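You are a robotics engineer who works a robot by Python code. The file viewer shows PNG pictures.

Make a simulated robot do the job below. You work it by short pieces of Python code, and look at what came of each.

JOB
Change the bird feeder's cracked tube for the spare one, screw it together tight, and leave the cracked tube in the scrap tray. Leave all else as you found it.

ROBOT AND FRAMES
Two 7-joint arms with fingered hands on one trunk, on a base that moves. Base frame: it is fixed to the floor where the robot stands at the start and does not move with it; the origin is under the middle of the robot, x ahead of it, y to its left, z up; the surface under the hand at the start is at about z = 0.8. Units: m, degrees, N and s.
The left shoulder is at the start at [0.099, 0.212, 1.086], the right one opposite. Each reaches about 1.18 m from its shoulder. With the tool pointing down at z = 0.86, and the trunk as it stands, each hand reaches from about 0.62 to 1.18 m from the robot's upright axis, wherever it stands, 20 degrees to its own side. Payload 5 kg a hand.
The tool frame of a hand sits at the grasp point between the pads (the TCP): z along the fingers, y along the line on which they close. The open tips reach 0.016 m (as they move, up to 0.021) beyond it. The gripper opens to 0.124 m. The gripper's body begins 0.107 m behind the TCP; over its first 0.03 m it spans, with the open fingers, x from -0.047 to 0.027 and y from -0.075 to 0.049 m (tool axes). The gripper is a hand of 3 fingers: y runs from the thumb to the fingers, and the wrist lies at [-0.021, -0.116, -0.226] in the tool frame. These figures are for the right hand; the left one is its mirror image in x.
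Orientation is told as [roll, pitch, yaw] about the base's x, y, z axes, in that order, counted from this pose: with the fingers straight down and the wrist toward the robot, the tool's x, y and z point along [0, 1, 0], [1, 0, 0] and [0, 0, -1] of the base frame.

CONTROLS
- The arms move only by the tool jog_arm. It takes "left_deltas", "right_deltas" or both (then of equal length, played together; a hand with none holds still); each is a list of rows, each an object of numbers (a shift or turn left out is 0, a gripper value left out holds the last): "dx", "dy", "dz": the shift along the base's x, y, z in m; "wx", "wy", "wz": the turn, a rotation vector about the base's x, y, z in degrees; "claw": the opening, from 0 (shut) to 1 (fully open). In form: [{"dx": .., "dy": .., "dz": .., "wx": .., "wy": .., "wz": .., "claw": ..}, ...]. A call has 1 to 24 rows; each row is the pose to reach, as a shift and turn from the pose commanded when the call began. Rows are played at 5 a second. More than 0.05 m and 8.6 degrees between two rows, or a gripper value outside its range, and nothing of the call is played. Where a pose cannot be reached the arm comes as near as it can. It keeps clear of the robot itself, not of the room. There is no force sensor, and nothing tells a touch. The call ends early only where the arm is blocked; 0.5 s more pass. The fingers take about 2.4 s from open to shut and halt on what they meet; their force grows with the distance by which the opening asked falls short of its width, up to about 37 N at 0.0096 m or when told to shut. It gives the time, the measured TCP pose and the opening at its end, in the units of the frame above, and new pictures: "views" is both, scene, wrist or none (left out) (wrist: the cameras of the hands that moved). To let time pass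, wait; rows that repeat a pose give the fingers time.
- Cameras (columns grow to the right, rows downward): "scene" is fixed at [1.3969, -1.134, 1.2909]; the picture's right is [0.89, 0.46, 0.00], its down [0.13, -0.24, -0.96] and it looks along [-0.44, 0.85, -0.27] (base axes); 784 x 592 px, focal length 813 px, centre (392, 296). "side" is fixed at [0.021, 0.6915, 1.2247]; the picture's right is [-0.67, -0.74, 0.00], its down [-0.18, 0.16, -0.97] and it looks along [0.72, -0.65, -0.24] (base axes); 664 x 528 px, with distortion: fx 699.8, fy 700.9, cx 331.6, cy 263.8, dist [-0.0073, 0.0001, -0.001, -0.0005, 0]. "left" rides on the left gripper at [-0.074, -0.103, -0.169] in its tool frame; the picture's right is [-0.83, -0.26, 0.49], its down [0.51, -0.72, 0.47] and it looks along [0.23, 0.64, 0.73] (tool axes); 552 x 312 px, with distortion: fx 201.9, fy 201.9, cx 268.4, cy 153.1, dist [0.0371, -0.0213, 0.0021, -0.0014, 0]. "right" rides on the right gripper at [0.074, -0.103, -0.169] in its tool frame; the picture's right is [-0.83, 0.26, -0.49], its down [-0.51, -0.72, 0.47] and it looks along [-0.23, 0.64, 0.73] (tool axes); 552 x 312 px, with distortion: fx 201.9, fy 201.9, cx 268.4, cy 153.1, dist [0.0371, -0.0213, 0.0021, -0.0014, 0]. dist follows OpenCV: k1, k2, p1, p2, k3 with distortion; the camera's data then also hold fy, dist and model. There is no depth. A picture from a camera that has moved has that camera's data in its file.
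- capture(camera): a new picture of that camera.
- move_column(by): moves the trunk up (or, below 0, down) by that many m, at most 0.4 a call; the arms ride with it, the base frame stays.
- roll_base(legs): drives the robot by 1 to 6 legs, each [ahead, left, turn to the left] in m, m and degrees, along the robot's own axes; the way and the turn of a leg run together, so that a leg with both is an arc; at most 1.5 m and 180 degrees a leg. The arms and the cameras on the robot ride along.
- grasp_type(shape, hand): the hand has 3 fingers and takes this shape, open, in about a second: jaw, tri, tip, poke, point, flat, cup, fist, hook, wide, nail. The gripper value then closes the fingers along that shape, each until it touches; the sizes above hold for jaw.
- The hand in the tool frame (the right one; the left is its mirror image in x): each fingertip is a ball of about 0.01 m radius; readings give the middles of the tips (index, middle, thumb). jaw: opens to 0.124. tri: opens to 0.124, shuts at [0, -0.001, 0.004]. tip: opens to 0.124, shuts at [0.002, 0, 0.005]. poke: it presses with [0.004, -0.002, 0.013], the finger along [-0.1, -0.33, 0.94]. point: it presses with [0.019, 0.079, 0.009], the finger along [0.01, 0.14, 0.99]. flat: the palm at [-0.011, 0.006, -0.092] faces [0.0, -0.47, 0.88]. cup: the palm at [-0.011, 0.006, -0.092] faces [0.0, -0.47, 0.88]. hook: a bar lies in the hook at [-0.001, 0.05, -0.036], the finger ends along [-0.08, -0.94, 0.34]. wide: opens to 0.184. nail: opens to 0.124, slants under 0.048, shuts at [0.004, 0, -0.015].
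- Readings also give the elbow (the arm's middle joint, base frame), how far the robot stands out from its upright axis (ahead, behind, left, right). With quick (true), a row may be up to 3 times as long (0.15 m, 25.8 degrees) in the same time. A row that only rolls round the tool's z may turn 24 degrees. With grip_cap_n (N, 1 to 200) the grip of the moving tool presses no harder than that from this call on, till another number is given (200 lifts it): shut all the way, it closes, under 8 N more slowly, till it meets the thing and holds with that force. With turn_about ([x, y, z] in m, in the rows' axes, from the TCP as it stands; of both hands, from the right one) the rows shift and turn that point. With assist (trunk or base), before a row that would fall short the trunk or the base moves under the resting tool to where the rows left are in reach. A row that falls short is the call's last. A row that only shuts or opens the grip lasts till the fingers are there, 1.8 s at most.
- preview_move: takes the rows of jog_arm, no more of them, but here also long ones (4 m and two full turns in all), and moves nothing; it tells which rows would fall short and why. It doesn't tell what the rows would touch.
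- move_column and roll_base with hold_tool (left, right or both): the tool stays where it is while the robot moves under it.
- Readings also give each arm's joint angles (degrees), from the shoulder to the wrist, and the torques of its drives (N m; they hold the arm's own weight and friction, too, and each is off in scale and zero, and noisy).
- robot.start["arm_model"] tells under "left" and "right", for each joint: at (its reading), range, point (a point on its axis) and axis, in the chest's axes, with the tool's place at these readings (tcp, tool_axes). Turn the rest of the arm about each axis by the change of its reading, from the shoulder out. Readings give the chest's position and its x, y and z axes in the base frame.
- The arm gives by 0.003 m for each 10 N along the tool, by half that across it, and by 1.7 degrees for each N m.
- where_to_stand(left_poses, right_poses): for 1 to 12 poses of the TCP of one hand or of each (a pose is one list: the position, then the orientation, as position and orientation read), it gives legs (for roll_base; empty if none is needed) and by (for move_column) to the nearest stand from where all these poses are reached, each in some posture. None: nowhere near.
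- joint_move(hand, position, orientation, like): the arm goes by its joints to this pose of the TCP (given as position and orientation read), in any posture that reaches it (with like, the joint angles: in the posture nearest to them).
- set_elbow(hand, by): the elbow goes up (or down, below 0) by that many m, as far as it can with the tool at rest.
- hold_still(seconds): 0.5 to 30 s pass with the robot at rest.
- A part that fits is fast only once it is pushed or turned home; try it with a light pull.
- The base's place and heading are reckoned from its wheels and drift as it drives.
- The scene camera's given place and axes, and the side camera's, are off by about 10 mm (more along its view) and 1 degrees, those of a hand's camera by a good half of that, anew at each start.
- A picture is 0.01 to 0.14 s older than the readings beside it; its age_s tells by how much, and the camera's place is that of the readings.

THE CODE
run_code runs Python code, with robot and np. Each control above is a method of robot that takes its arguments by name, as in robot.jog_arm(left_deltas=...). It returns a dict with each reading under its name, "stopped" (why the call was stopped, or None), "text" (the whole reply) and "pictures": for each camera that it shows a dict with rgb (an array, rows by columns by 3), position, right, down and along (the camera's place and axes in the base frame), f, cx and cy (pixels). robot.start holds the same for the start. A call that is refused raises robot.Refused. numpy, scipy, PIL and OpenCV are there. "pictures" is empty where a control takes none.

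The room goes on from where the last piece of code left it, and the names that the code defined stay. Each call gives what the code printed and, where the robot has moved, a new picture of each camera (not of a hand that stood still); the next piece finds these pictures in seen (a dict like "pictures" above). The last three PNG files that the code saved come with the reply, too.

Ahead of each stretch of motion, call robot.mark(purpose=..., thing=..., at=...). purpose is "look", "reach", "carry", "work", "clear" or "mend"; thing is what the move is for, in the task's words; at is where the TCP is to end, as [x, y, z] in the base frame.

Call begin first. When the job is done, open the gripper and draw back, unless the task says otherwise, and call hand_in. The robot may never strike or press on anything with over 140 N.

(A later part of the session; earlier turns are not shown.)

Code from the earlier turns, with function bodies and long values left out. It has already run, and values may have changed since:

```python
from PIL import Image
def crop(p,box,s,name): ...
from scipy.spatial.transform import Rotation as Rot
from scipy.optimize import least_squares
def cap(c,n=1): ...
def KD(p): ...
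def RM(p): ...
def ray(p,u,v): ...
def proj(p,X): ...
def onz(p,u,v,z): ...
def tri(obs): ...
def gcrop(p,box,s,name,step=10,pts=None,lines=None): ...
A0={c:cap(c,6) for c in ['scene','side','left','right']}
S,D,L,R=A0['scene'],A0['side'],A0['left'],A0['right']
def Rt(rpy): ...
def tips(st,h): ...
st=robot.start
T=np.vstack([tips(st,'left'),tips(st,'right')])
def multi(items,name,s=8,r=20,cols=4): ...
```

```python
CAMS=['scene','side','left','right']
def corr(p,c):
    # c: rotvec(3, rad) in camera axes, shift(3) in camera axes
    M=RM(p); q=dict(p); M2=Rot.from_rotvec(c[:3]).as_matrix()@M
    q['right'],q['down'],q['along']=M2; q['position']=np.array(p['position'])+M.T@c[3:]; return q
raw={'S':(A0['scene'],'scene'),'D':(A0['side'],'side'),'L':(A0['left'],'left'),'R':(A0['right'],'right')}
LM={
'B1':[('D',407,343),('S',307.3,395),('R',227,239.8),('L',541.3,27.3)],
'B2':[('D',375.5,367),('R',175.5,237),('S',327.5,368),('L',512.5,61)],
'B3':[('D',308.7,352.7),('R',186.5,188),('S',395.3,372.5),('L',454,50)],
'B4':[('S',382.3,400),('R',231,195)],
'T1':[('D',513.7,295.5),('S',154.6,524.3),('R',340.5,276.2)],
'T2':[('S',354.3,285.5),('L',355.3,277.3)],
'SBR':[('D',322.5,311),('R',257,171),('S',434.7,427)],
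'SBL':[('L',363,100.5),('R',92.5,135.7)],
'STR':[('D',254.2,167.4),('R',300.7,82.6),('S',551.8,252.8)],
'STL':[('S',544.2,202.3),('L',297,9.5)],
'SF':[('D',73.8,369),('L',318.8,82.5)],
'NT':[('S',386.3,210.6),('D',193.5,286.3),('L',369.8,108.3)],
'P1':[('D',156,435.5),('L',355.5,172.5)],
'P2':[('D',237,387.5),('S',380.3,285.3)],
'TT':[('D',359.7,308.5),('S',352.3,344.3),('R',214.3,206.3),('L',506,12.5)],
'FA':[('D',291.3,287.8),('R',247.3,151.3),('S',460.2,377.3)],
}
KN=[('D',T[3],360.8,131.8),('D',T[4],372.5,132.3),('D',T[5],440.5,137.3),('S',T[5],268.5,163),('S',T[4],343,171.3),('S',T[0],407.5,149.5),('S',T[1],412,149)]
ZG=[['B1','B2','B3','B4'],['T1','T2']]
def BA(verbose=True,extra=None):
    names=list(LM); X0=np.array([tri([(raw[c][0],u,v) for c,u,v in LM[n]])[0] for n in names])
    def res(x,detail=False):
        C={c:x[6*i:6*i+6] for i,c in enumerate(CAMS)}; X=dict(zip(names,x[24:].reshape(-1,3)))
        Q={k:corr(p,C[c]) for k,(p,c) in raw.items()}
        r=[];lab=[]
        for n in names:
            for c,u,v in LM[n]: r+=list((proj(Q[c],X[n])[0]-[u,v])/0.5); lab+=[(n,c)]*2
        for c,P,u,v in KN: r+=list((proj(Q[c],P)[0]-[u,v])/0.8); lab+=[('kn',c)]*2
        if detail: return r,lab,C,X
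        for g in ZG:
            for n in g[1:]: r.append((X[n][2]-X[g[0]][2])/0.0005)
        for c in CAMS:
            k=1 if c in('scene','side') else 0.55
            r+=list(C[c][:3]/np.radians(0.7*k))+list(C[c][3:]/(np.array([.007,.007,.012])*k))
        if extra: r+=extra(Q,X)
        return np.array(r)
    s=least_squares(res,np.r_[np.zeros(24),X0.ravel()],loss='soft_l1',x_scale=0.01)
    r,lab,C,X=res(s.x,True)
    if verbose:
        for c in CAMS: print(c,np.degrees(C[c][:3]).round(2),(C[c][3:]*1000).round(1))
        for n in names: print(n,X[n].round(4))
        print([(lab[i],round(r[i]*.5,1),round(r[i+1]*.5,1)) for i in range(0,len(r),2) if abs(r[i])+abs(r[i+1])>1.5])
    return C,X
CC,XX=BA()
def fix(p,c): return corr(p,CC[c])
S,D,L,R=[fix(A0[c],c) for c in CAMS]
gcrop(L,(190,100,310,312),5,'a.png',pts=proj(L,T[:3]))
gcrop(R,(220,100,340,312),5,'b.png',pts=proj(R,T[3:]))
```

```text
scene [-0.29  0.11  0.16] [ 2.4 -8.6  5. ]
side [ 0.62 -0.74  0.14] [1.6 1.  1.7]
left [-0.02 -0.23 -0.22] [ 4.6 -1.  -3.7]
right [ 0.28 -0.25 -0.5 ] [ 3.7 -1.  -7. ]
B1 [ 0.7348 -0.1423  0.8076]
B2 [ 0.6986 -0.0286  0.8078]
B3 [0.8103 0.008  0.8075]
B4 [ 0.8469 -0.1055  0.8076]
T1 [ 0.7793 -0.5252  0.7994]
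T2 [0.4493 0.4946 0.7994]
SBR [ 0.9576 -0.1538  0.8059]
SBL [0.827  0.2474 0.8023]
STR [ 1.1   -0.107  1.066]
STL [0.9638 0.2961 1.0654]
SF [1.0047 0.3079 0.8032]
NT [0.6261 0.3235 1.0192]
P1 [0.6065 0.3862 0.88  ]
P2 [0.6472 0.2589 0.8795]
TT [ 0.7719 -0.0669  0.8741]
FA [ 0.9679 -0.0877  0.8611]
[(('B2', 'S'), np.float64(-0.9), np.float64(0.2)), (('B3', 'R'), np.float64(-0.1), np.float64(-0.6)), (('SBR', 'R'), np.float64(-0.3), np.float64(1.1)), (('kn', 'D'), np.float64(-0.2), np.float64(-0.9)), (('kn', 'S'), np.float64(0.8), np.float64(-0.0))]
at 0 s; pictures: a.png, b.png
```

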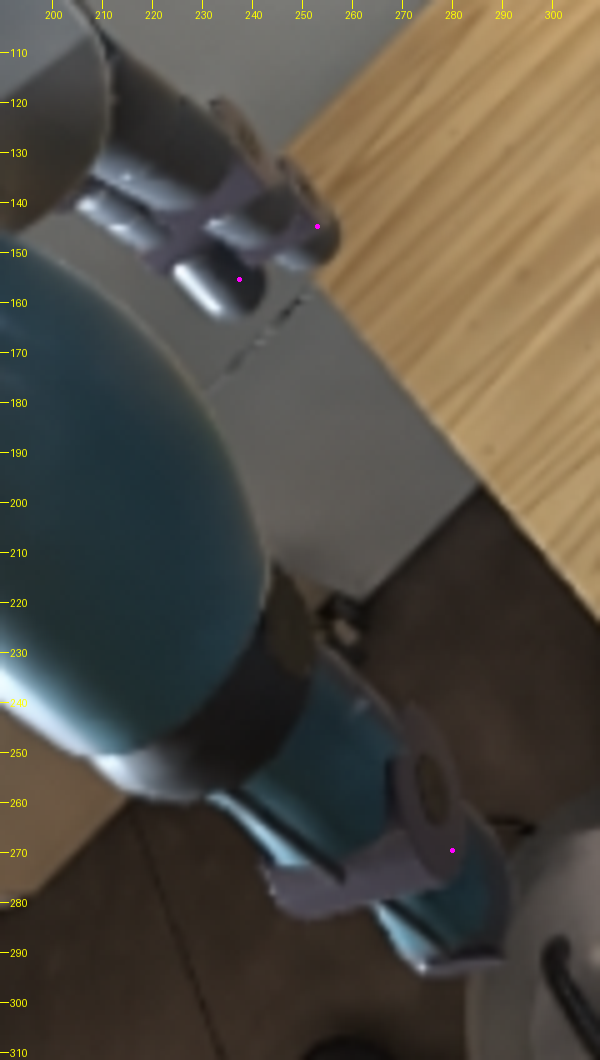

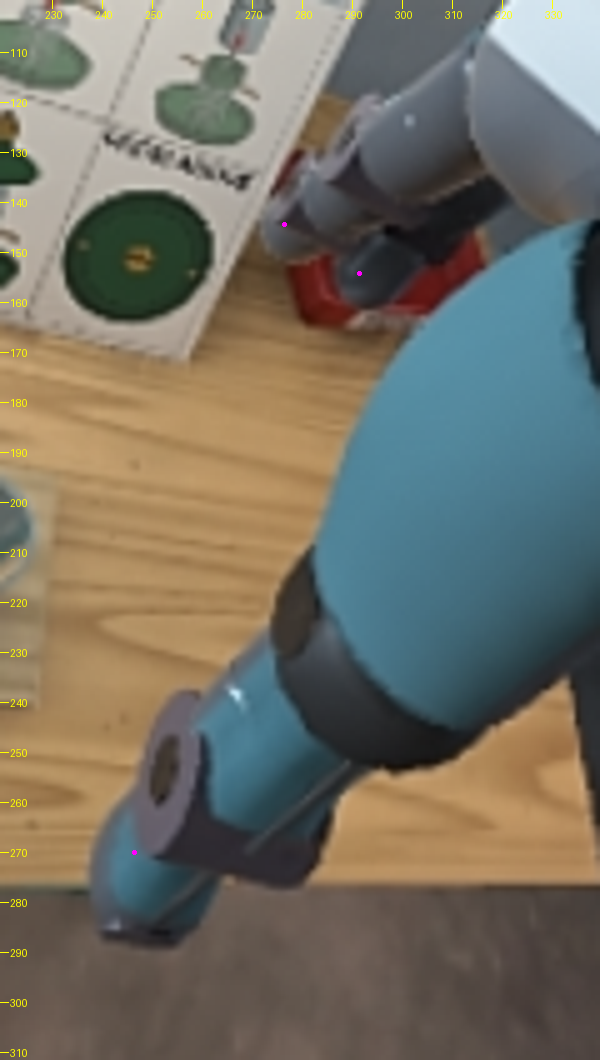

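```python
KN+=[('L',T[0],251.5,146.5),('L',T[1],236,156.3),('L',T[2],280,274.5),('R',T[3],277.5,146),('R',T[4],292.7,155.5),('R',T[5],248.3,273.5)]
CC,XX=BA()
S,D,L,R=[fix(A0[c],c) for c in CAMS]
def circ(c,r,z,n=72):
    a=np.linspace(0,2*np.pi,n+1); return np.c_[c[0]+r*np.cos(a),c[1]+r*np.sin(a),np.full(n+1,z)]
def fitcirc(obs,c0,r0,z0,fixc=False):
    def res(x):
        c=c0 if fixc else x[2:4]; r=[]
        for p,pts in obs:
            uv=proj(p,circ(c,x[0],x[1],720))
            for q in pts: r.append(np.min(np.linalg.norm(uv-q,axis=1)))
        return r
    s=least_squares(res,[r0,z0]+([] if fixc else list(c0[:2])),x_scale=0.001,diff_step=1e-4)
    return s.x.round(4),np.round(s.fun,1)
F=XX['NT'][:2]
def P(box,s,pts): return [(box[0]+x/s-0.5,box[1]+y/s-0.5) for x,y in pts]
bd=(120,265);bs=(340,195);bl=(320,80)
print('dish rim',fitcirc([(D,P(bd,4.5,[(48,905),(679,858),(600,755),(520,728),(130,800),(200,762)])),(S,P(bs,8,[(86,885),(657,895),(220,808),(540,815)])),(L,P(bl,8,[(207,680),(831,680),(520,926),(300,848),(750,840),(760,535)]))],F,0.075,0.82))
print('roof rim',fitcirc([(D,P(bd,4.5,[(99,345),(580,315),(340,416),(200,400),(500,383)])),(S,P(bs,8,[(158,336),(596,336),(375,388)])),(L,P(bl,8,[(168,420),(741,365),(450,605),(520,183),(250,560),(650,530),(240,280)]))],F,0.055,0.96))
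print('nut top',fitcirc([(D,P(bd,4.5,[(267,104),(400,97),(335,120),(370,83)])),(L,P(bl,8,[(319,245),(487,215),(400,290)]))],F,0.0145,1.019))
for nm,pts in dict(nutbot=[(270,167),(401,160),(336,184)],neckbot=[(279,250),(399,245),(340,265)],ringtop=[(230,603),(480,585),(355,639)],ringbot=[(234,680),(483,662),(355,727)],tubebot=[(253,935),(488,915),(370,976)],dishbot=[(350,1107),(200,1075),(520,1062)]).items():
    print(nm,fitcirc([(D,P(bd,4.5,pts))],F,0.025,0.9,True))
print('spare',fitcirc([(D,P((290,230),4.5,[(235,354),(396,354),(316,331),(316,379)])),(S,P((290,320),3.5,[(158,86),(283,86),(220,67),(220,105)])),(R,P((150,130),5.5,[(290,425),(424,415),(357,352),(355,490)]))],XX['TT'],0.026,0.874))
```

```text
scene [-0.28  0.01  0.17] [-0.2 -9.9 11.3]
side [ 0.62 -0.79  0.11] [0.5 0.4 4.7]
left [-0.08 -0.36 -0.28] [ 5.  -2.7 -0.6]
right [ 0.57 -0.34 -0.44] [ 1.9 -4.  -5.4]
B1 [ 0.7345 -0.1411  0.809 ]
B2 [ 0.6986 -0.0278  0.8091]
B3 [0.8098 0.0085 0.8089]
B4 [ 0.846  -0.1046  0.809 ]
T1 [ 0.7784 -0.5226  0.801 ]
T2 [0.4519 0.4929 0.801 ]
SBR [ 0.9561 -0.1527  0.8074]
SBL [0.8269 0.2464 0.8035]
STR [ 1.0976 -0.1057  1.0663]
STL [0.9628 0.2951 1.0656]
SF [1.0045 0.3067 0.8042]
NT [0.6269 0.3228 1.0197]
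P1 [0.6082 0.3849 0.8805]
P2 [0.6477 0.2585 0.8805]
TT [ 0.7715 -0.066   0.8752]
FA [ 0.9664 -0.0869  0.8623]
[(('B1', 'R'), np.float64(0.1), np.float64(0.8)), (('B2', 'S'), np.float64(-0.8), np.float64(0.2)), (('SBR', 'R'), np.float64(-0.3), np.float64(1.0)), (('kn', 'D'), np.float64(0.1), np.float64(-0.9))]
dish rim (array([0.0757, 0.8234, 0.6277, 0.322 ]), array([0.2, 0.2, 0.5, 0.8, 0.6, 0.2, 0.1, 0.1, 0. , 0.6, 0.3, 0.3, 0.5,
       0.3, 0.2, 0.7]))
roof rim (array([0.0553, 0.9648, 0.6279, 0.3226]), array([0.5, 0.1, 0.9, 1.2, 0.3, 0.5, 0.6, 0.3, 0.5, 0.4, 0.1, 0.3, 0.2,
       0.2, 0.1]))
nut top (array([0.0149, 1.0191, 0.6275, 0.3225]), array([0.3, 0.4, 0.3, 0.2, 0.3, 0.6, 0.1]))
nutbot (array([ 8.5012, -1.6577]), array([1.8, 1.5, 3.8]))
neckbot (array([1.1927, 0.5752]), array([1.6, 1.1, 3. ]))
ringtop (array([0.0296, 0.8993]), array([0.2, 0.2, 0.1]))
ringbot (array([0.0294, 0.877 ]), array([0.1, 0.1, 0.1]))
tubebot (array([-0.5498,  0.4778]), array([4.4, 3.6, 7.9]))
dishbot (array([0.052 , 0.7923]), array([0.2, 0.2, 0.3]))
spare (array([ 0.0282,  0.8759,  0.7724, -0.0666]), array([0. , 0.4, 0.4, 0.1, 0.1, 0. , 0.3, 0.5, 0.2, 0.1, 0.5, 0.3]))
at 0 s; pictures: none, as the robot has not moved
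```

```python
F=np.array([0.6277,0.3224])
for nm,z0,r0,pts in [('nutbot',1.004,.015,[(270,167),(401,160),(336,184)]),('neckbot',.98,.014,[(279,250),(399,245),(340,265)]),('ringtop',.9,.029,[(230,603),(480,585),(355,639)]),('ringbot',.877,.029,[(234,680),(483,662),(355,727)]),('tubebot',.81,.028,[(253,935),(488,915),(370,976)])]:
    print(nm,fitcirc([(D,P(bd,4.5,pts))],F,r0,z0,True))
MOD=[(0.015,1.019),(0.015,1.003),(0.014,0.983),(0.0553,0.9648),(0.0295,0.8993),(0.0295,0.877),(0.028,0.81),(0.0757,0.8234),(0.066,0.801)]
gcrop(D,(120,265,280,520),4.5,'a.png',lines=[proj(D,circ(F,r,z)) for r,z in MOD])
gcrop(S,(340,195,430,330),8,'b.png',lines=[proj(S,circ(F,r,z)) for r,z in MOD])
gcrop(D,(170,265,220,330),16,'c.png')
for nm,(u,v) in dict(a=(467,436),b=(565,436),c=(600,500),d=(485,503)).items(): print(nm,onz(S,u,v,0.845))
print(tri([(S,485,502.5),(D,345.5,258.5)]),tri([(S,467.5,436.5),(D,324,277)]))
```

```text
nutbot (array([0.0148, 1.0036]), array([0.1, 0.1, 0. ]))
neckbot (array([0.0137, 0.9839]), array([0. , 0.1, 0.1]))
ringtop (array([0.0296, 0.8988]), array([0.2, 0.2, 0.1]))
ringbot (array([0.0294, 0.8766]), array([0.1, 0.1, 0.1]))
tubebot (array([0.0288, 0.8114]), array([0.2, 0.2, 0.1]))
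a [ 1.03711979 -0.23211158  0.845     ]
b [ 1.14805448 -0.17360073  0.845     ]
c [ 1.22665274 -0.31317295  0.845     ]
d [ 1.118016   -0.37750548  0.845     ]
(array([ 1.11619582, -0.36861848,  0.84152701]), [array([ 1.3, -0.8]), array([0.7, 0.4])]) (array([ 1.03606973, -0.22873126,  0.84237052]), [array([-0.3,  0.2]), array([-0.2, -0.1])])
at 0 s; pictures: a.png, b.png, c.png
```

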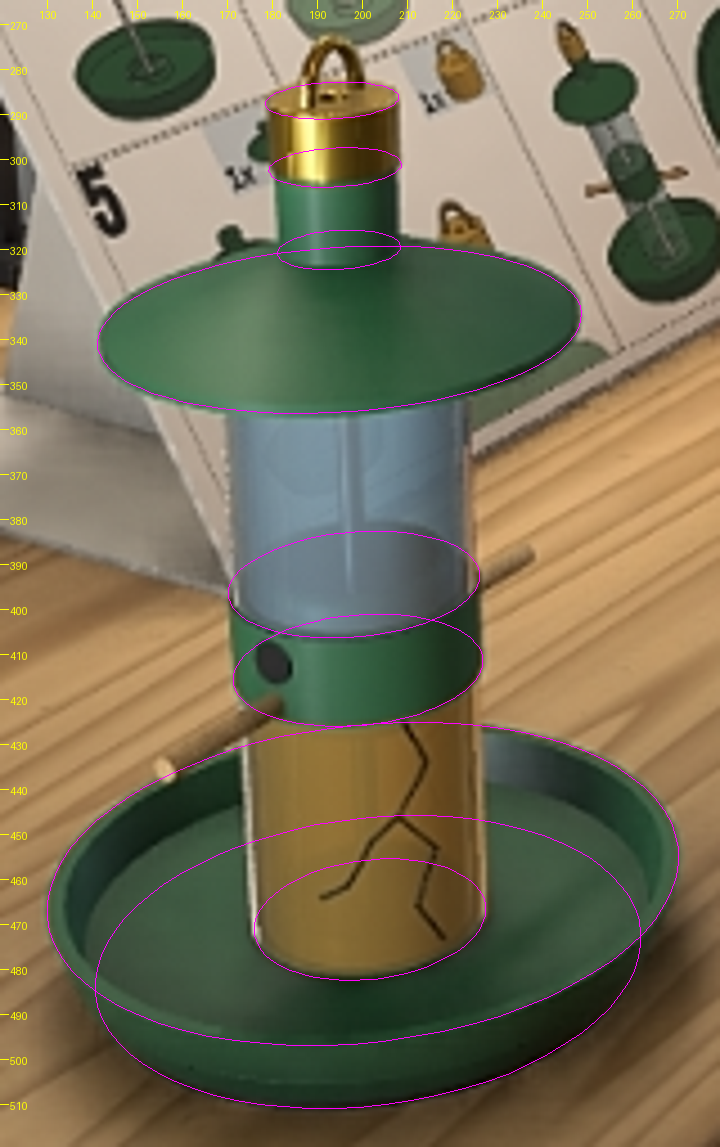

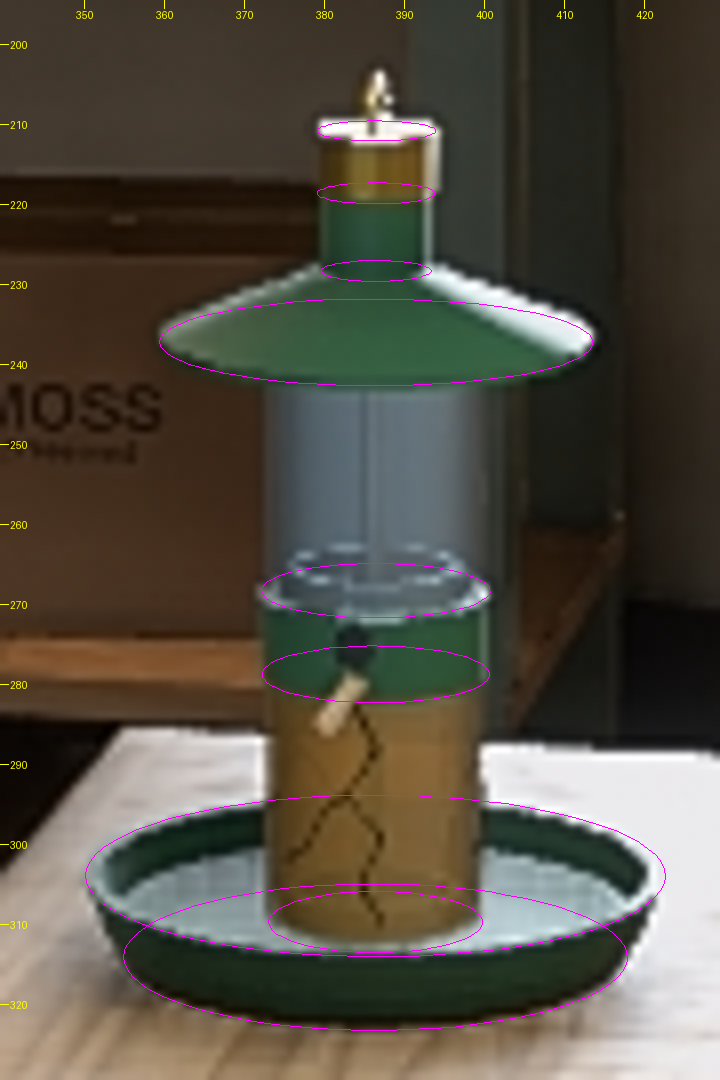

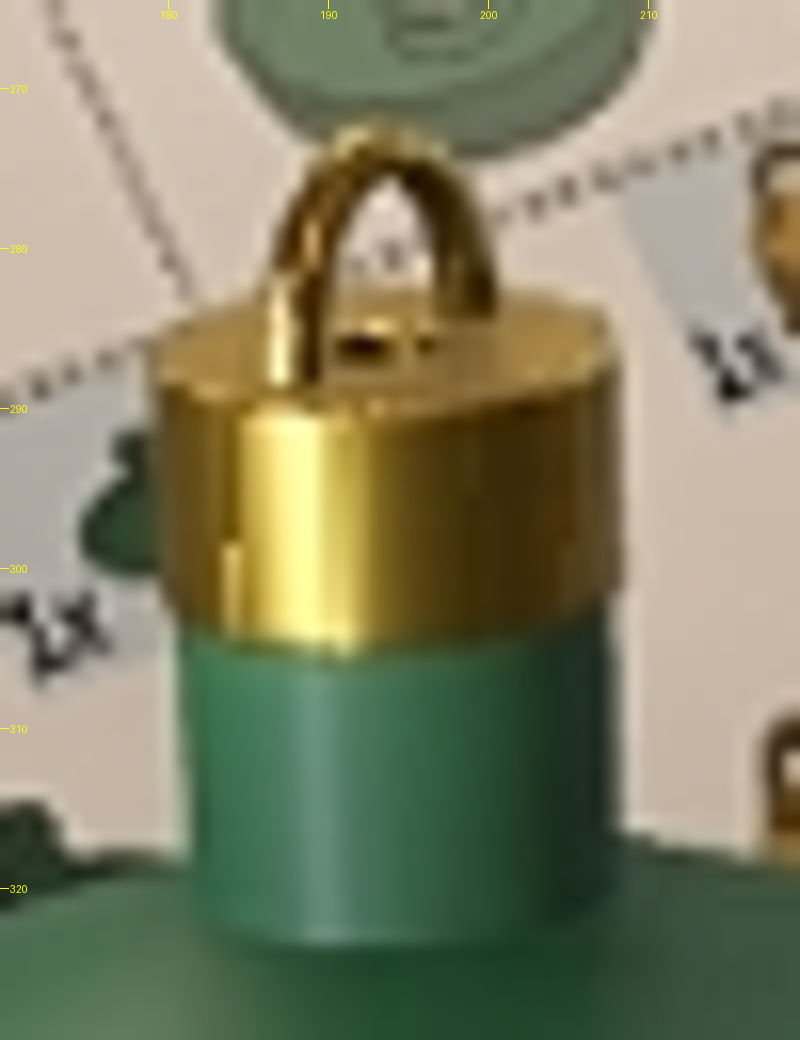

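```python
AM=robot.start['arm_model']
def chest(st): return np.array(st['chest position']),np.array(st['chest axes']).T
def fk(h,q,ch,full=False):
    m=AM[h]; Rr=np.eye(3); t=np.zeros(3); pts=[]; axs=[]
    for i in range(7):
        p=np.array(m['point'][i]); a=np.array(m['axis'][i]); a=a/np.linalg.norm(a)
        pts.append(Rr@p+t); axs.append(Rr@a)
        Ri=Rot.from_rotvec(a*np.radians(q[i]-m['at'][i])).as_matrix()
        t=t+Rr@(p-Ri@p); Rr=Rr@Ri
    pos=ch[0]+ch[1]@(Rr@np.array(m['tcp'])+t); Ro=ch[1]@Rr@np.array(m['tool_axes']).T
    if full: return pos,Ro,np.array(pts)@ch[1].T+ch[0],np.array(axs)@ch[1].T
    return pos,Ro
def ik(h,pos,Ro,q0,ch,it=60,mid=0.0):
    rg=np.array(AM[h]['range']); q=np.array(q0,float)
    for k in range(it):
        p,Rr,pts,axs=fk(h,q,ch,True)
        e=np.r_[pos-p,0.3*Rot.from_matrix(Ro@Rr.T).as_rotvec()]
        if np.linalg.norm(e)<2e-4 and (k>8 or mid==0): break
        J=np.vstack([np.cross(axs,p-pts).T,0.3*axs.T])
        free=np.ones(7,bool)
        for _ in range(3):
            Jf=J*free; Ji=Jf.T@np.linalg.inv(Jf@Jf.T+1e-4*np.eye(6)); dq=Ji@e
            if mid and k<it-15:
                u=(q-rg.mean(1))/((rg[:,1]-rg[:,0])/2); g=-mid*u**5*free
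                dq+=(np.eye(7)-Ji@Jf)@g
            qn=q+np.degrees(dq); bad=((qn<rg[:,0])&(q<=rg[:,0]+1e-6))|((qn>rg[:,1])&(q>=rg[:,1]-1e-6))
            if not (bad&free).any(): break
            free&=~bad
        dq=np.degrees(dq)*free; m=np.abs(dq).max()
        if m>15: dq*=15/m
        q=np.clip(q+dq,rg[:,0],rg[:,1])
    p,Rr=fk(h,q,ch)
    return q,np.linalg.norm(pos-p),np.degrees(Rot.from_matrix(Ro@Rr.T).magnitude())
ch0=chest(st)
for h in['left','right']: print(fk(h,st[h+'_joint angles'],ch0,True)[2].round(3))
def sweep(h,pos,ch,q0):
    q00,e,a=ik(h,np.array(pos),Rt([0,0,0]),q0,ch,mid=0.3); out={}
    for sg in(1,-1):
        q=q00
        for y in range(0,200,15):
            q,e,a=ik(h,np.array(pos),Rt([0,0,sg*y]),q,ch,mid=0.3)
            if e>0.002 or a>0.5: break
            out[sg*y]=(q.round(0),fk(h,q,ch,True)[2][3].round(2))
    for y in sorted(out): print(y,*out[y])
for h in['left','right']:
    print(h); sweep(h,[*F,1.012],ch0,st[h+'_joint angles'])
```

```text
[[0.099 0.129 1.086]
 [0.099 0.213 1.086]
 [0.1   0.355 1.069]
 [0.127 0.69  1.054]
 [0.224 0.658 1.157]
 [0.403 0.521 1.356]
 [0.436 0.521 1.312]]
[[ 0.099 -0.127  1.086]
 [ 0.099 -0.211  1.086]
 [ 0.221 -0.287  1.088]
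 [ 0.519 -0.44   1.114]
 [ 0.563 -0.335  1.205]
 [ 0.584 -0.093  1.381]
 [ 0.617 -0.093  1.337]]
left
-195 [ -15.  133.   54.   99.  132. -114. -151.] [0.38 0.54 1.29]
-180 [ -17.  131.   56.   96.  137. -112. -137.] [0.38 0.55 1.27]
-165 [ -19.  128.   60.   95.  140. -109. -124.] [0.37 0.57 1.25]
-150 [ -22.  124.   63.   95.  142. -104. -111.] [0.36 0.59 1.23]
-135 [-23. 121.  66.  96. 142. -98. -98.] [0.34 0.61 1.21]
-120 [-22. 117.  67.  99. 141. -91. -85.] [0.32 0.62 1.2 ]
-105 [-20. 113.  66. 102. 139. -83. -73.] [0.29 0.64 1.2 ]
-90 [-15. 110.  61. 106. 136. -74. -60.] [0.26 0.65 1.2 ]
-75 [ -8. 108.  55. 110. 130. -67. -45.] [0.24 0.66 1.2 ]
-60 [ -0. 106.  48. 115. 122. -60. -28.] [0.21 0.66 1.2 ]
-45 [  8. 106.  40. 119. 112. -56.  -8.] [0.19 0.67 1.21]
-30 [ 14. 106.  35. 123. 100. -55.  14.] [0.19 0.67 1.22]
-15 [ 17. 109.  32. 127.  90. -57.  36.] [0.18 0.66 1.24]
0 [ 18. 113.  30. 129.  83. -61.  57.] [0.19 0.65 1.27]
15 [ 16. 117.  31. 131.  79. -68.  76.] [0.21 0.63 1.3 ]
30 [ 14. 122.  34. 131.  79. -75.  92.] [0.23 0.61 1.32]
45 [ 11. 126.  36. 129.  82. -82. 107.] [0.26 0.59 1.35]
60 [  8. 131.  37. 127.  87. -89. 121.] [0.28 0.56 1.36]
75 [  6. 135.  38. 123.  94. -93. 133.] [0.3  0.53 1.38]
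90 [  4. 139.  37. 119. 102. -97. 144.] [0.32 0.51 1.39]
105 [  3. 143.  35. 114. 110. -99. 154.] [0.34 0.49 1.4 ]
120 [   3.  146.   33.  110.  119. -100.  164.] [0.35 0.47 1.41]
right
-75 [ 156.  -22. -104.   66.  110. -114.  154.] [ 0.48 -0.    1.29]
-60 [ 155.  -19. -101.   73.  101. -111.  144.] [ 0.49 -0.02  1.29]
-45 [ 153.  -15.  -98.   79.   93. -107.  133.] [ 0.5  -0.05  1.29]
-30 [ 151.  -12.  -95.   85.   84. -104.  123.] [ 0.52 -0.08  1.28]
-15 [ 148.   -8.  -91.   91.   77. -100.  111.] [ 0.54 -0.11  1.26]
0 [144.  -4. -88.  95.  71. -95.  98.] [ 0.55 -0.14  1.23]
15 [140.  -1. -85.  98.  68. -89.  84.] [ 0.56 -0.17  1.21]
30 [136.   2. -81.  99.  67. -83.  69.] [ 0.57 -0.19  1.18]
45 [133.   4. -78.  99.  70. -78.  52.] [ 0.57 -0.21  1.15]
60 [129.   5. -75.  97.  75. -74.  34.] [ 0.58 -0.22  1.12]
75 [127.   5. -72.  94.  83. -72.  14.] [ 0.58 -0.21  1.1 ]
90 [125.   3. -70.  89.  91. -73.  -5.] [ 0.58 -0.2   1.09]
105 [124.   1. -68.  83. 100. -77. -23.] [ 0.58 -0.19  1.08]
120 [124.  -2. -68.  77. 107. -83. -40.] [ 0.58 -0.16  1.08]
135 [126.  -5. -69.  70. 114. -90. -56.] [ 0.57 -0.14  1.1 ]
150 [128.  -9. -72.  63. 120. -97. -71.] [ 0.57 -0.11  1.11]
165 [ 131.  -12.  -75.   56.  124. -105.  -86.] [ 0.56 -0.07  1.13]
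180 [ 134.  -16.  -80.   50.  127. -112. -102.] [ 0.54 -0.04  1.15]
195 [ 142.  -20.  -95.   46.  139. -115. -122.] [ 0.52 -0.01  1.2 ]
at 0 s; pictures: none, as the robot has not moved
```

```python
gcrop(D,(125,415,280,520),7.5,'a.png',lines=[proj(D,circ(F,r,z)) for r,z in [(0.0753,0.823),(0.072,0.823),(0.067,0.811),(0.066,0.801)]])
gcrop(D,(125,415,280,520),7.5,'b.png')
def Rside(h,head,tilt):
    # fingers heading 'head', 'tilt' below the horizontal, index finger on top, closing line level
    a,t=np.radians([head,tilt]); z=np.array([np.cos(a)*np.cos(t),np.sin(a)*np.cos(t),-np.sin(t)])
    y=np.array([-np.sin(a),np.cos(a),0])*(1 if h=='left' else -1)
    return np.c_[np.cross(y,z),y,z]
def rpy(Rm): return Rot.from_matrix(Rm@Rt([0,0,0]).T).as_euler('xyz',degrees=True)
def row(p0,R0,p,Rm,claw=None):
    w=Rot.from_matrix(Rm@R0.T).as_rotvec(degrees=True); d=np.array(p)-p0
    r=dict(dx=float(d[0]),dy=float(d[1]),dz=float(d[2]),wx=float(w[0]),wy=float(w[1]),wz=float(w[2]))
    if claw is not None: r['claw']=float(claw)
    return r
CMD={h:(np.array(st[h+'_position']),Rt(st[h+'_orientation'])) for h in['left','right']}
N=np.array([*F,1.02])
rows=[row(*CMD['left'],[*F,1.07],Rt([0,0,-70])),row(*CMD['left'],N,Rt([0,0,-140]))]+[row(*CMD['left'],N,Rt([0,0,y])) for y in range(-120,61,20)]
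r=robot.preview_move(left_deltas=rows); print(r['text'])
Rp=Rt([0,-28,40]); print(Rp.round(2))
u=np.array([np.cos(np.radians(40)),np.sin(np.radians(40))])
pp=np.r_[F-0.071*u,0.825]
rows=[row(*CMD['right'],pp+[-.03,-.03,0.1],Rp),row(*CMD['right'],pp,Rp)]
r=robot.preview_move(right_deltas=rows); print(r['text'])
for nm,h,p,Rm in [('rim','right',pp,Rp),('ring','left',[*F,0.89],Rside('left',-65,20)),('ringup','left',[*F,1.05],Rside('left',-65,20)),('ringaside','left',[0.66,0.5,1.05],Rside('left',-65,20)),('tube','right',[*F,0.855],Rside('right',85,38)),('tubeup','right',[*F,1.08],Rside('right',85,38)),('spare','right',[0.772,-0.0666,0.853],Rside('right',70,38)),('tray','right',[1.12,-0.28,0.85],Rside('right',35,38)),('nutdown','left',[0.73,0.44,0.82],Rt([0,0,0]))]:
    q,e,a=ik(h,np.array(p),Rm,st[h+'_joint angles'],ch0,it=100,mid=0.3); pts=fk(h,q,ch0,True)[2]
    print(nm,q.round(0),round(e,4),round(a,1),'elbow',pts[3].round(2),'wrist',pts[5].round(2))
```

```text
every row is in reach
left fingertips at the last pose, as now bent (base frame): [[0.671, 0.379, 1.016], [0.649, 0.392, 1.016], [0.591, 0.26, 1.018]]
[[-0.64  0.68  0.36]
 [ 0.77  0.57  0.3 ]
 [ 0.    0.47 -0.88]]
every row is in reach
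right fingertips at the last pose, as now bent (base frame): [[0.617, 0.325, 0.854], [0.633, 0.306, 0.854], [0.525, 0.237, 0.789]]
rim [100.  15. -85. 126.   9. -76.  68.] 0.0 0.0 elbow [ 0.52 -0.3   0.88] wrist [0.43 0.13 0.97]
ring [ 26.  34.  26. 132.  68. -56.  59.] 0.0 0.0 elbow [0.06 0.49 0.7 ] wrist [0.43 0.47 0.95]
ringup [ 34.  55.  28. 135.  73. -57.  81.] 0.0 0.0 elbow [0.12 0.61 0.83] wrist [0.43 0.47 1.11]
ringaside [ 37.  53.  37. 113.  90. -64.  55.] 0.0 0.0 elbow [0.13 0.61 0.82] wrist [0.46 0.65 1.11]
tube [ 87.  10. -68. 117.  14. -74. 111.] 0.0 0.0 elbow [ 0.48 -0.26  0.8 ] wrist [0.5  0.14 0.98]
tubeup [112.   7. -62. 117.  36. -85. 117.] 0.0 0.0 elbow [ 0.57 -0.24  0.99] wrist [0.5  0.14 1.2 ]
spare [ 76.  46. -43. 122.  33. -58.  99.] 0.0 0.0 elbow [ 0.34 -0.54  0.84] wrist [ 0.6  -0.21  0.98]
tray [ 96.  29. -44.  66.  19. -52. 103.] 0.0 0.0 elbow [ 0.48 -0.42  0.89] wrist [ 0.9  -0.29  0.97]
nutdown [ -2. 114.  20. 112.  69. -36.  53.] 0.0 0.0 elbow [0.25 0.64 1.23] wrist [0.61 0.46 1.05]
at 0 s; pictures: scene, side, a.png, b.png
```

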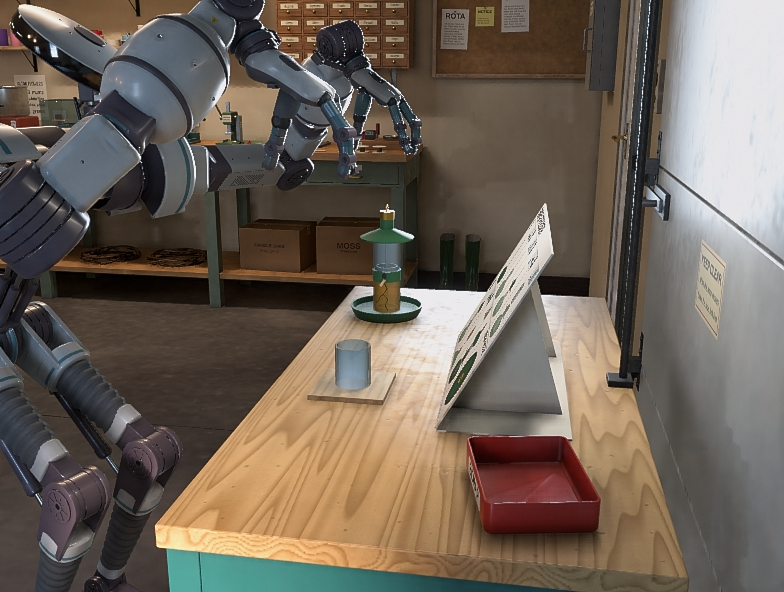

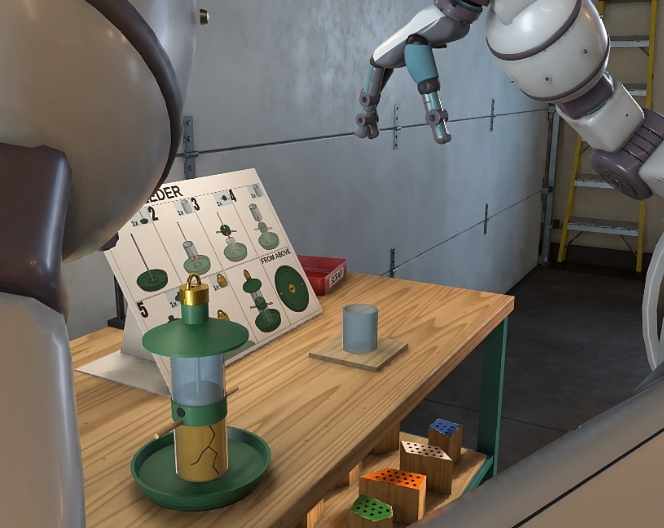

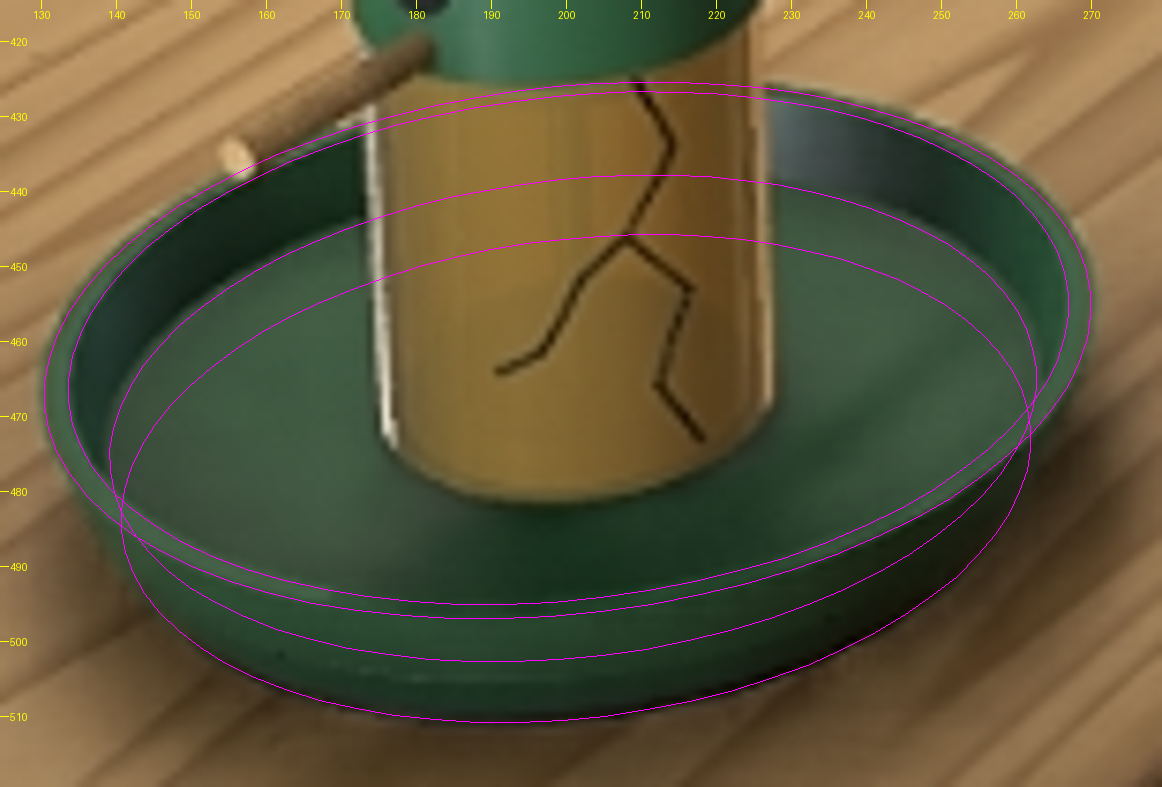

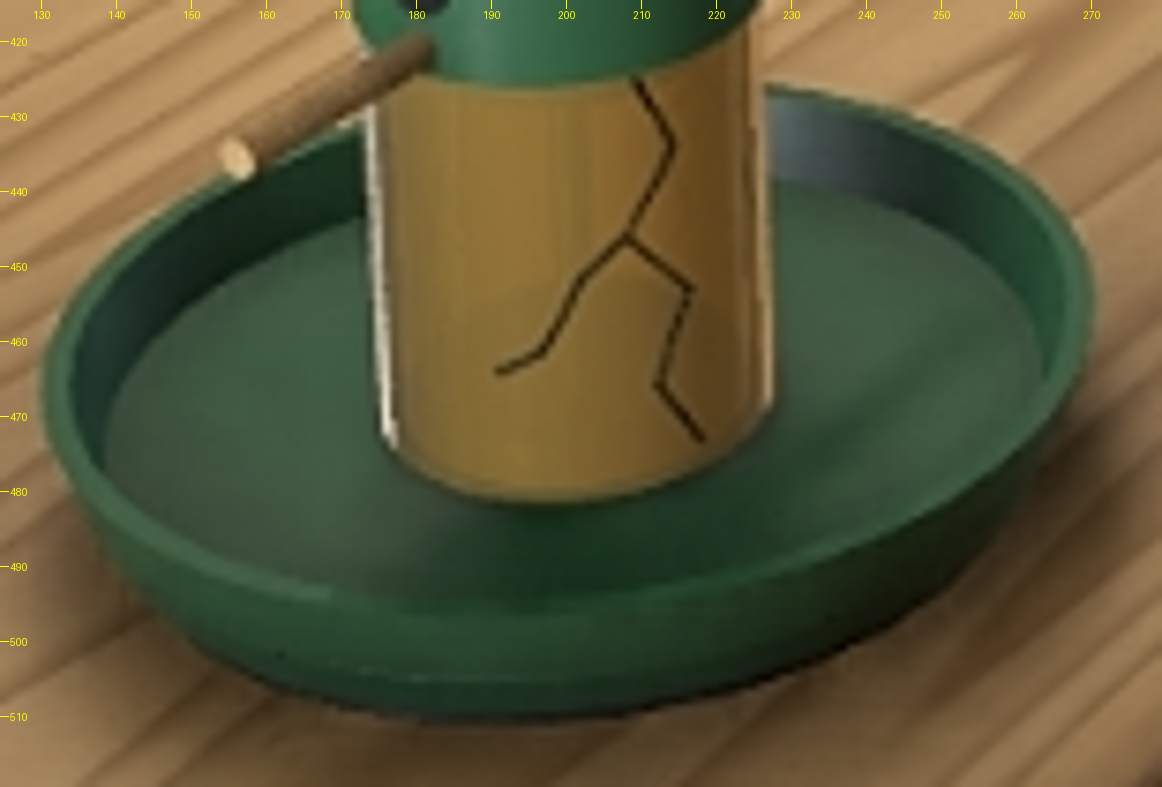

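```python
from scipy.interpolate import PchipInterpolator
from scipy.spatial.transform import RotationSpline, Slerp
CMD={h:[np.array(st[h+'_position']),Rt([0,0,0]),1.0] for h in['left','right']}
LAST=st; LOG=[]
def plan(h,wps,v=0.04,w=7.5,n=None,ease=True):
    """wps: list of (pos,R,claw); smooth path from the commanded pose; returns list of (pos,R,claw)"""
    W=[CMD[h]]
    for p,Rm,c in wps:
        W.append([np.array(W[-1][0] if p is None else p,float),W[-1][1] if Rm is None else Rm,W[-1][2] if c is None else c])
    t=[0]
    for a,b in zip(W,W[1:]):
        t.append(t[-1]+max(np.linalg.norm(b[0]-a[0])/v,np.degrees(Rot.from_matrix(b[1]@a[1].T).magnitude())/w,0.3))
    t=np.array(t); Pp=PchipInterpolator(t,[x[0] for x in W]); Sl=Slerp(t,Rot.from_matrix([x[1] for x in W]))
    m=max(int(np.ceil(t[-1]))+(2 if ease else 0),n or 0)
    while True:
        k=np.ones(m)
        if ease and m>=4: k[0]=0.45;k[-1]=0.3;k[-2]=0.7
        s=np.minimum(np.cumsum(k)/k.sum()*t[-1],t[-1])
        out=[(Pp(x),Sl(x).as_matrix(),float(np.interp(x,t,[y[2] for y in W]))) for x in s]
        al=[W[0]]+out
        if all(np.linalg.norm(b[0]-a[0])<0.048 and np.degrees(Rot.from_matrix(b[1]@a[1].T).magnitude())<8.4 for a,b in zip(al,al[1:])): return out
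        m+=1
def show(r,hs=('left','right')):
    print('t',r['time_s'],'stopped',r['stopped'],'chest',r['chest position'])
    for h in hs:
        print(h,r[h+'_position'],r[h+'_orientation'],'err mm',((np.array(r[h+'_position'])-CMD[h][0])*1000).round(1),'rot',Rot.from_matrix(Rt(r[h+'_orientation'])@CMD[h][1].T).as_rotvec(degrees=True).round(1),'w',r[h+'_grip_width'],'\n   q',r[h+'_joint angles'],'tq',r[h+'_joint torques'],'elb',r[h+'_elbow'],'\n   tips',r[h+'_fingertips'])
def play(left=None,right=None,preview=False,quiet=False,**kw):
    global LAST
    paths={h:list(p) for h,p in(('left',left),('right',right)) if p}
    n=max(len(p) for p in paths.values())
    for p in paths.values(): p+=[p[-1]]*(n-len(p))
    nc=int(np.ceil(n/24)); sz=int(np.ceil(n/nc))
    if preview:
        idx=sorted(set(np.linspace(0,n-1,min(n,24)).round().astype(int)))
        r=robot.preview_move(**{h+'_deltas':[row(CMD[h][0],CMD[h][1],*p[i]) for i in idx] for h,p in paths.items()}); print(n,'rows:',r['text']); return r
    for i in range(0,n,sz):
        r=robot.jog_arm(**{h+'_deltas':[row(CMD[h][0],CMD[h][1],*x) for x in p[i:i+sz]] for h,p in paths.items()},**kw)
        for h,p in paths.items(): CMD[h]=list(p[i:i+sz][-1])
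        LAST=r; LOG.append(r)
        if r['stopped'] or 'short' in r['text']:
            print(r['text']); show(r); raise RuntimeError('stopped')
    if not quiet: show(r)
    return r
def Rz(y): return Rt([0,0,y])
Rp=Rt([0,-20,40]); u=np.array([np.cos(np.radians(40)),np.sin(np.radians(40))])
pp=np.r_[F-0.073*u,0.8235]+0.003*Rp[:,0]
pl=plan('left',[([0.60,0.37,1.10],Rz(-85),0.6),([*F,1.06],Rz(-130),0.42)])
pr=plan('right',[(np.r_[F-0.14*u+[0.02,-0.03],0.94],Rp,0.2),(pp-0.03*Rp[:,2],Rp,0.16)],n=len(pl))
play(pl,pr,preview=True)
robot.mark(purpose='reach',thing="bird feeder's nut (left hand) and dish rim (right hand)",at=[*F,1.06])
r=play(pl,pr)
```

```text
20 rows: every row is in reach
left fingertips at the last pose, as now bent (base frame): [[0.575, 0.273, 1.056], [0.594, 0.257, 1.055], [0.674, 0.377, 1.058]]
right fingertips at the last pose, as now bent (base frame): [[0.608, 0.322, 0.872], [0.625, 0.303, 0.871], [0.511, 0.228, 0.825]]
t 4.5 stopped None chest [0.0832, 0.0004, 1.0969]
left [0.6267, 0.3223, 1.0607] [0.2, 0.1, -129.8] err mm [-1.  -0.1  0.7] rot [-0.1 -0.2  0.2] w 0.0519 
   q [-5.9, 125.3, 47.5, 94.8, 151.7, -94.2, -99.8] tq [29.22, 17.17, 19.16, -6.78, 0.74, -0.12, -0.16] elb [0.3177, 0.5859, 1.2894] 
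   tips [[-0.0082, 0.0364, 0.0054], [0.0168, 0.0359, 0.005], [-0.0009, -0.0374, 0.0025]]
right [0.5625, 0.2714, 0.8504] [-0.1, -19.9, 40.1] err mm [ 0.5  0.2 -1.3] rot [-0.1  0.   0.1] w 0.0196 
   q [114.3, 13.2, -88.9, 125.5, 25.1, -77.9, 75.2] tq [39.62, 1.6, 13.66, 1.06, -1.21, 0.17, -0.09] elb [0.5624, -0.2886, 0.9873] 
   tips [[0.0082, 0.0198, 0.0044], [-0.015, 0.0193, 0.0055], [0.0008, -0.0209, 0.0041]]
at 4 s; pictures: scene, right, left, side
```

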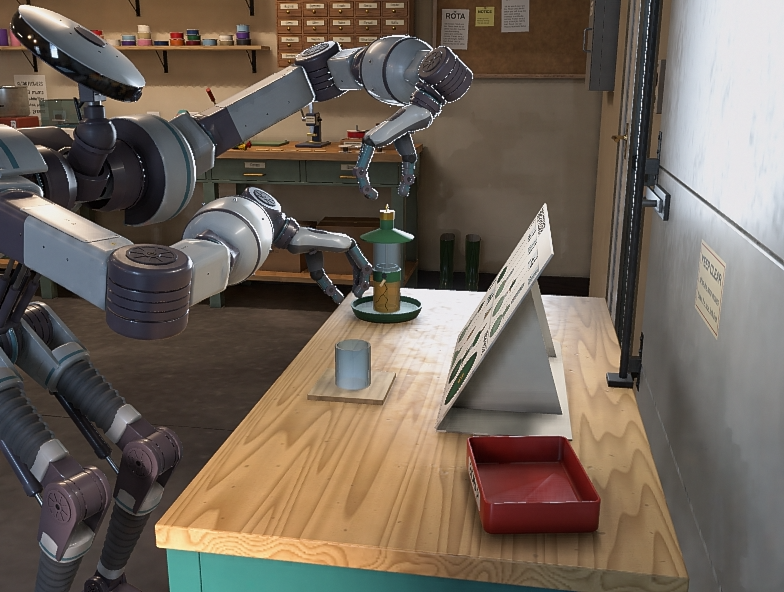

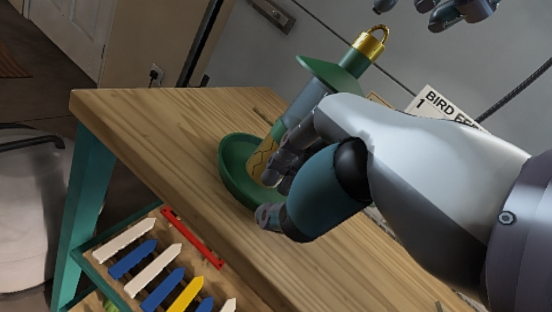

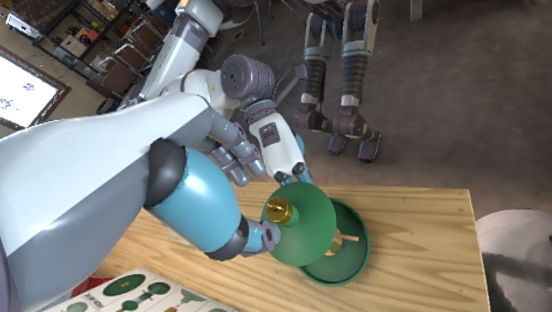

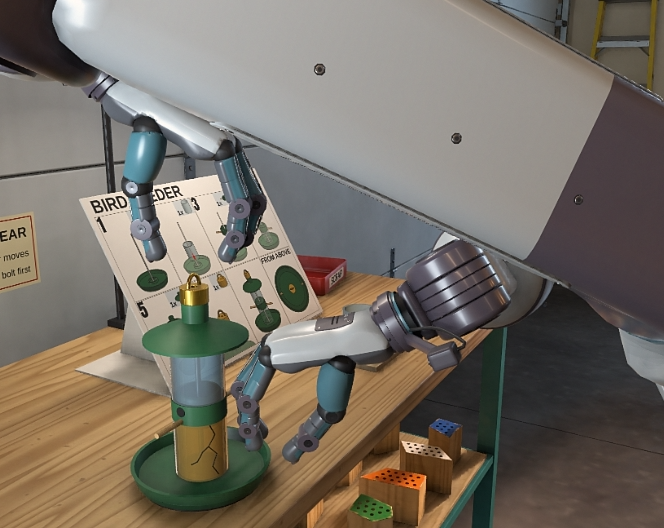

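```python
A1={c:cap(c,4) for c in CAMS}; st1=LAST
S,D,L,R=[fix(A1[c],c) for c in CAMS]
T1=np.vstack([tips(st1,'left'),tips(st1,'right')]); print(T1.round(4))
def balls(p,Ts,r=0.01):
    out=[]
    for X in Ts:
        d=X-p['position']; d/=np.linalg.norm(d); a=np.cross(d,[0.1,0.2,1]); a/=np.linalg.norm(a); b=np.cross(d,a)
        t=np.linspace(0,2*np.pi,30); out.append(proj(p,X+r*(np.outer(np.cos(t),a)+np.outer(np.sin(t),b))))
    return out
def hcat(ims,name):
    o=Image.new('RGB',(sum(i.width for i in ims),max(i.height for i in ims))); x=0
    for i in ims: o.paste(i,(x,0)); x+=i.width
    o.save(name)
def vcat(ims,name):
    o=Image.new('RGB',(max(i.width for i in ims),sum(i.height for i in ims))); x=0
    for i in ims: o.paste(i,(0,x)); x+=i.height
    o.save(name)
vcat([gcrop(D,(125,215,265,295),8,None,lines=balls(D,T1[:3])),gcrop(D,(210,405,350,485),8,None,lines=balls(D,T1[3:]))],'a.png')
vcat([gcrop(S,(340,170,440,225),11,None,lines=balls(S,T1[:3])),gcrop(S,(310,270,410,325),11,None,lines=balls(S,T1[3:]))],'b.png')
hcat([gcrop(L,(230,150,380,295),5,None,lines=[proj(L,circ(F,r,z)) for r,z in MOD]),gcrop(R,(290,0,440,145),5,None,lines=[proj(R,circ(F,r,z)) for r,z in MOD]+balls(R,T1[:3]))],'c.png')
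```

```text
[[0.5971 0.2996 1.0552]
 [0.6166 0.284  1.0557]
 [0.65   0.3516 1.0583]
 [0.5726 0.2906 0.853 ]
 [0.5875 0.2728 0.8518]
 [0.548  0.2602 0.8394]]
at 4 s; pictures: a.png, b.png, c.png
```

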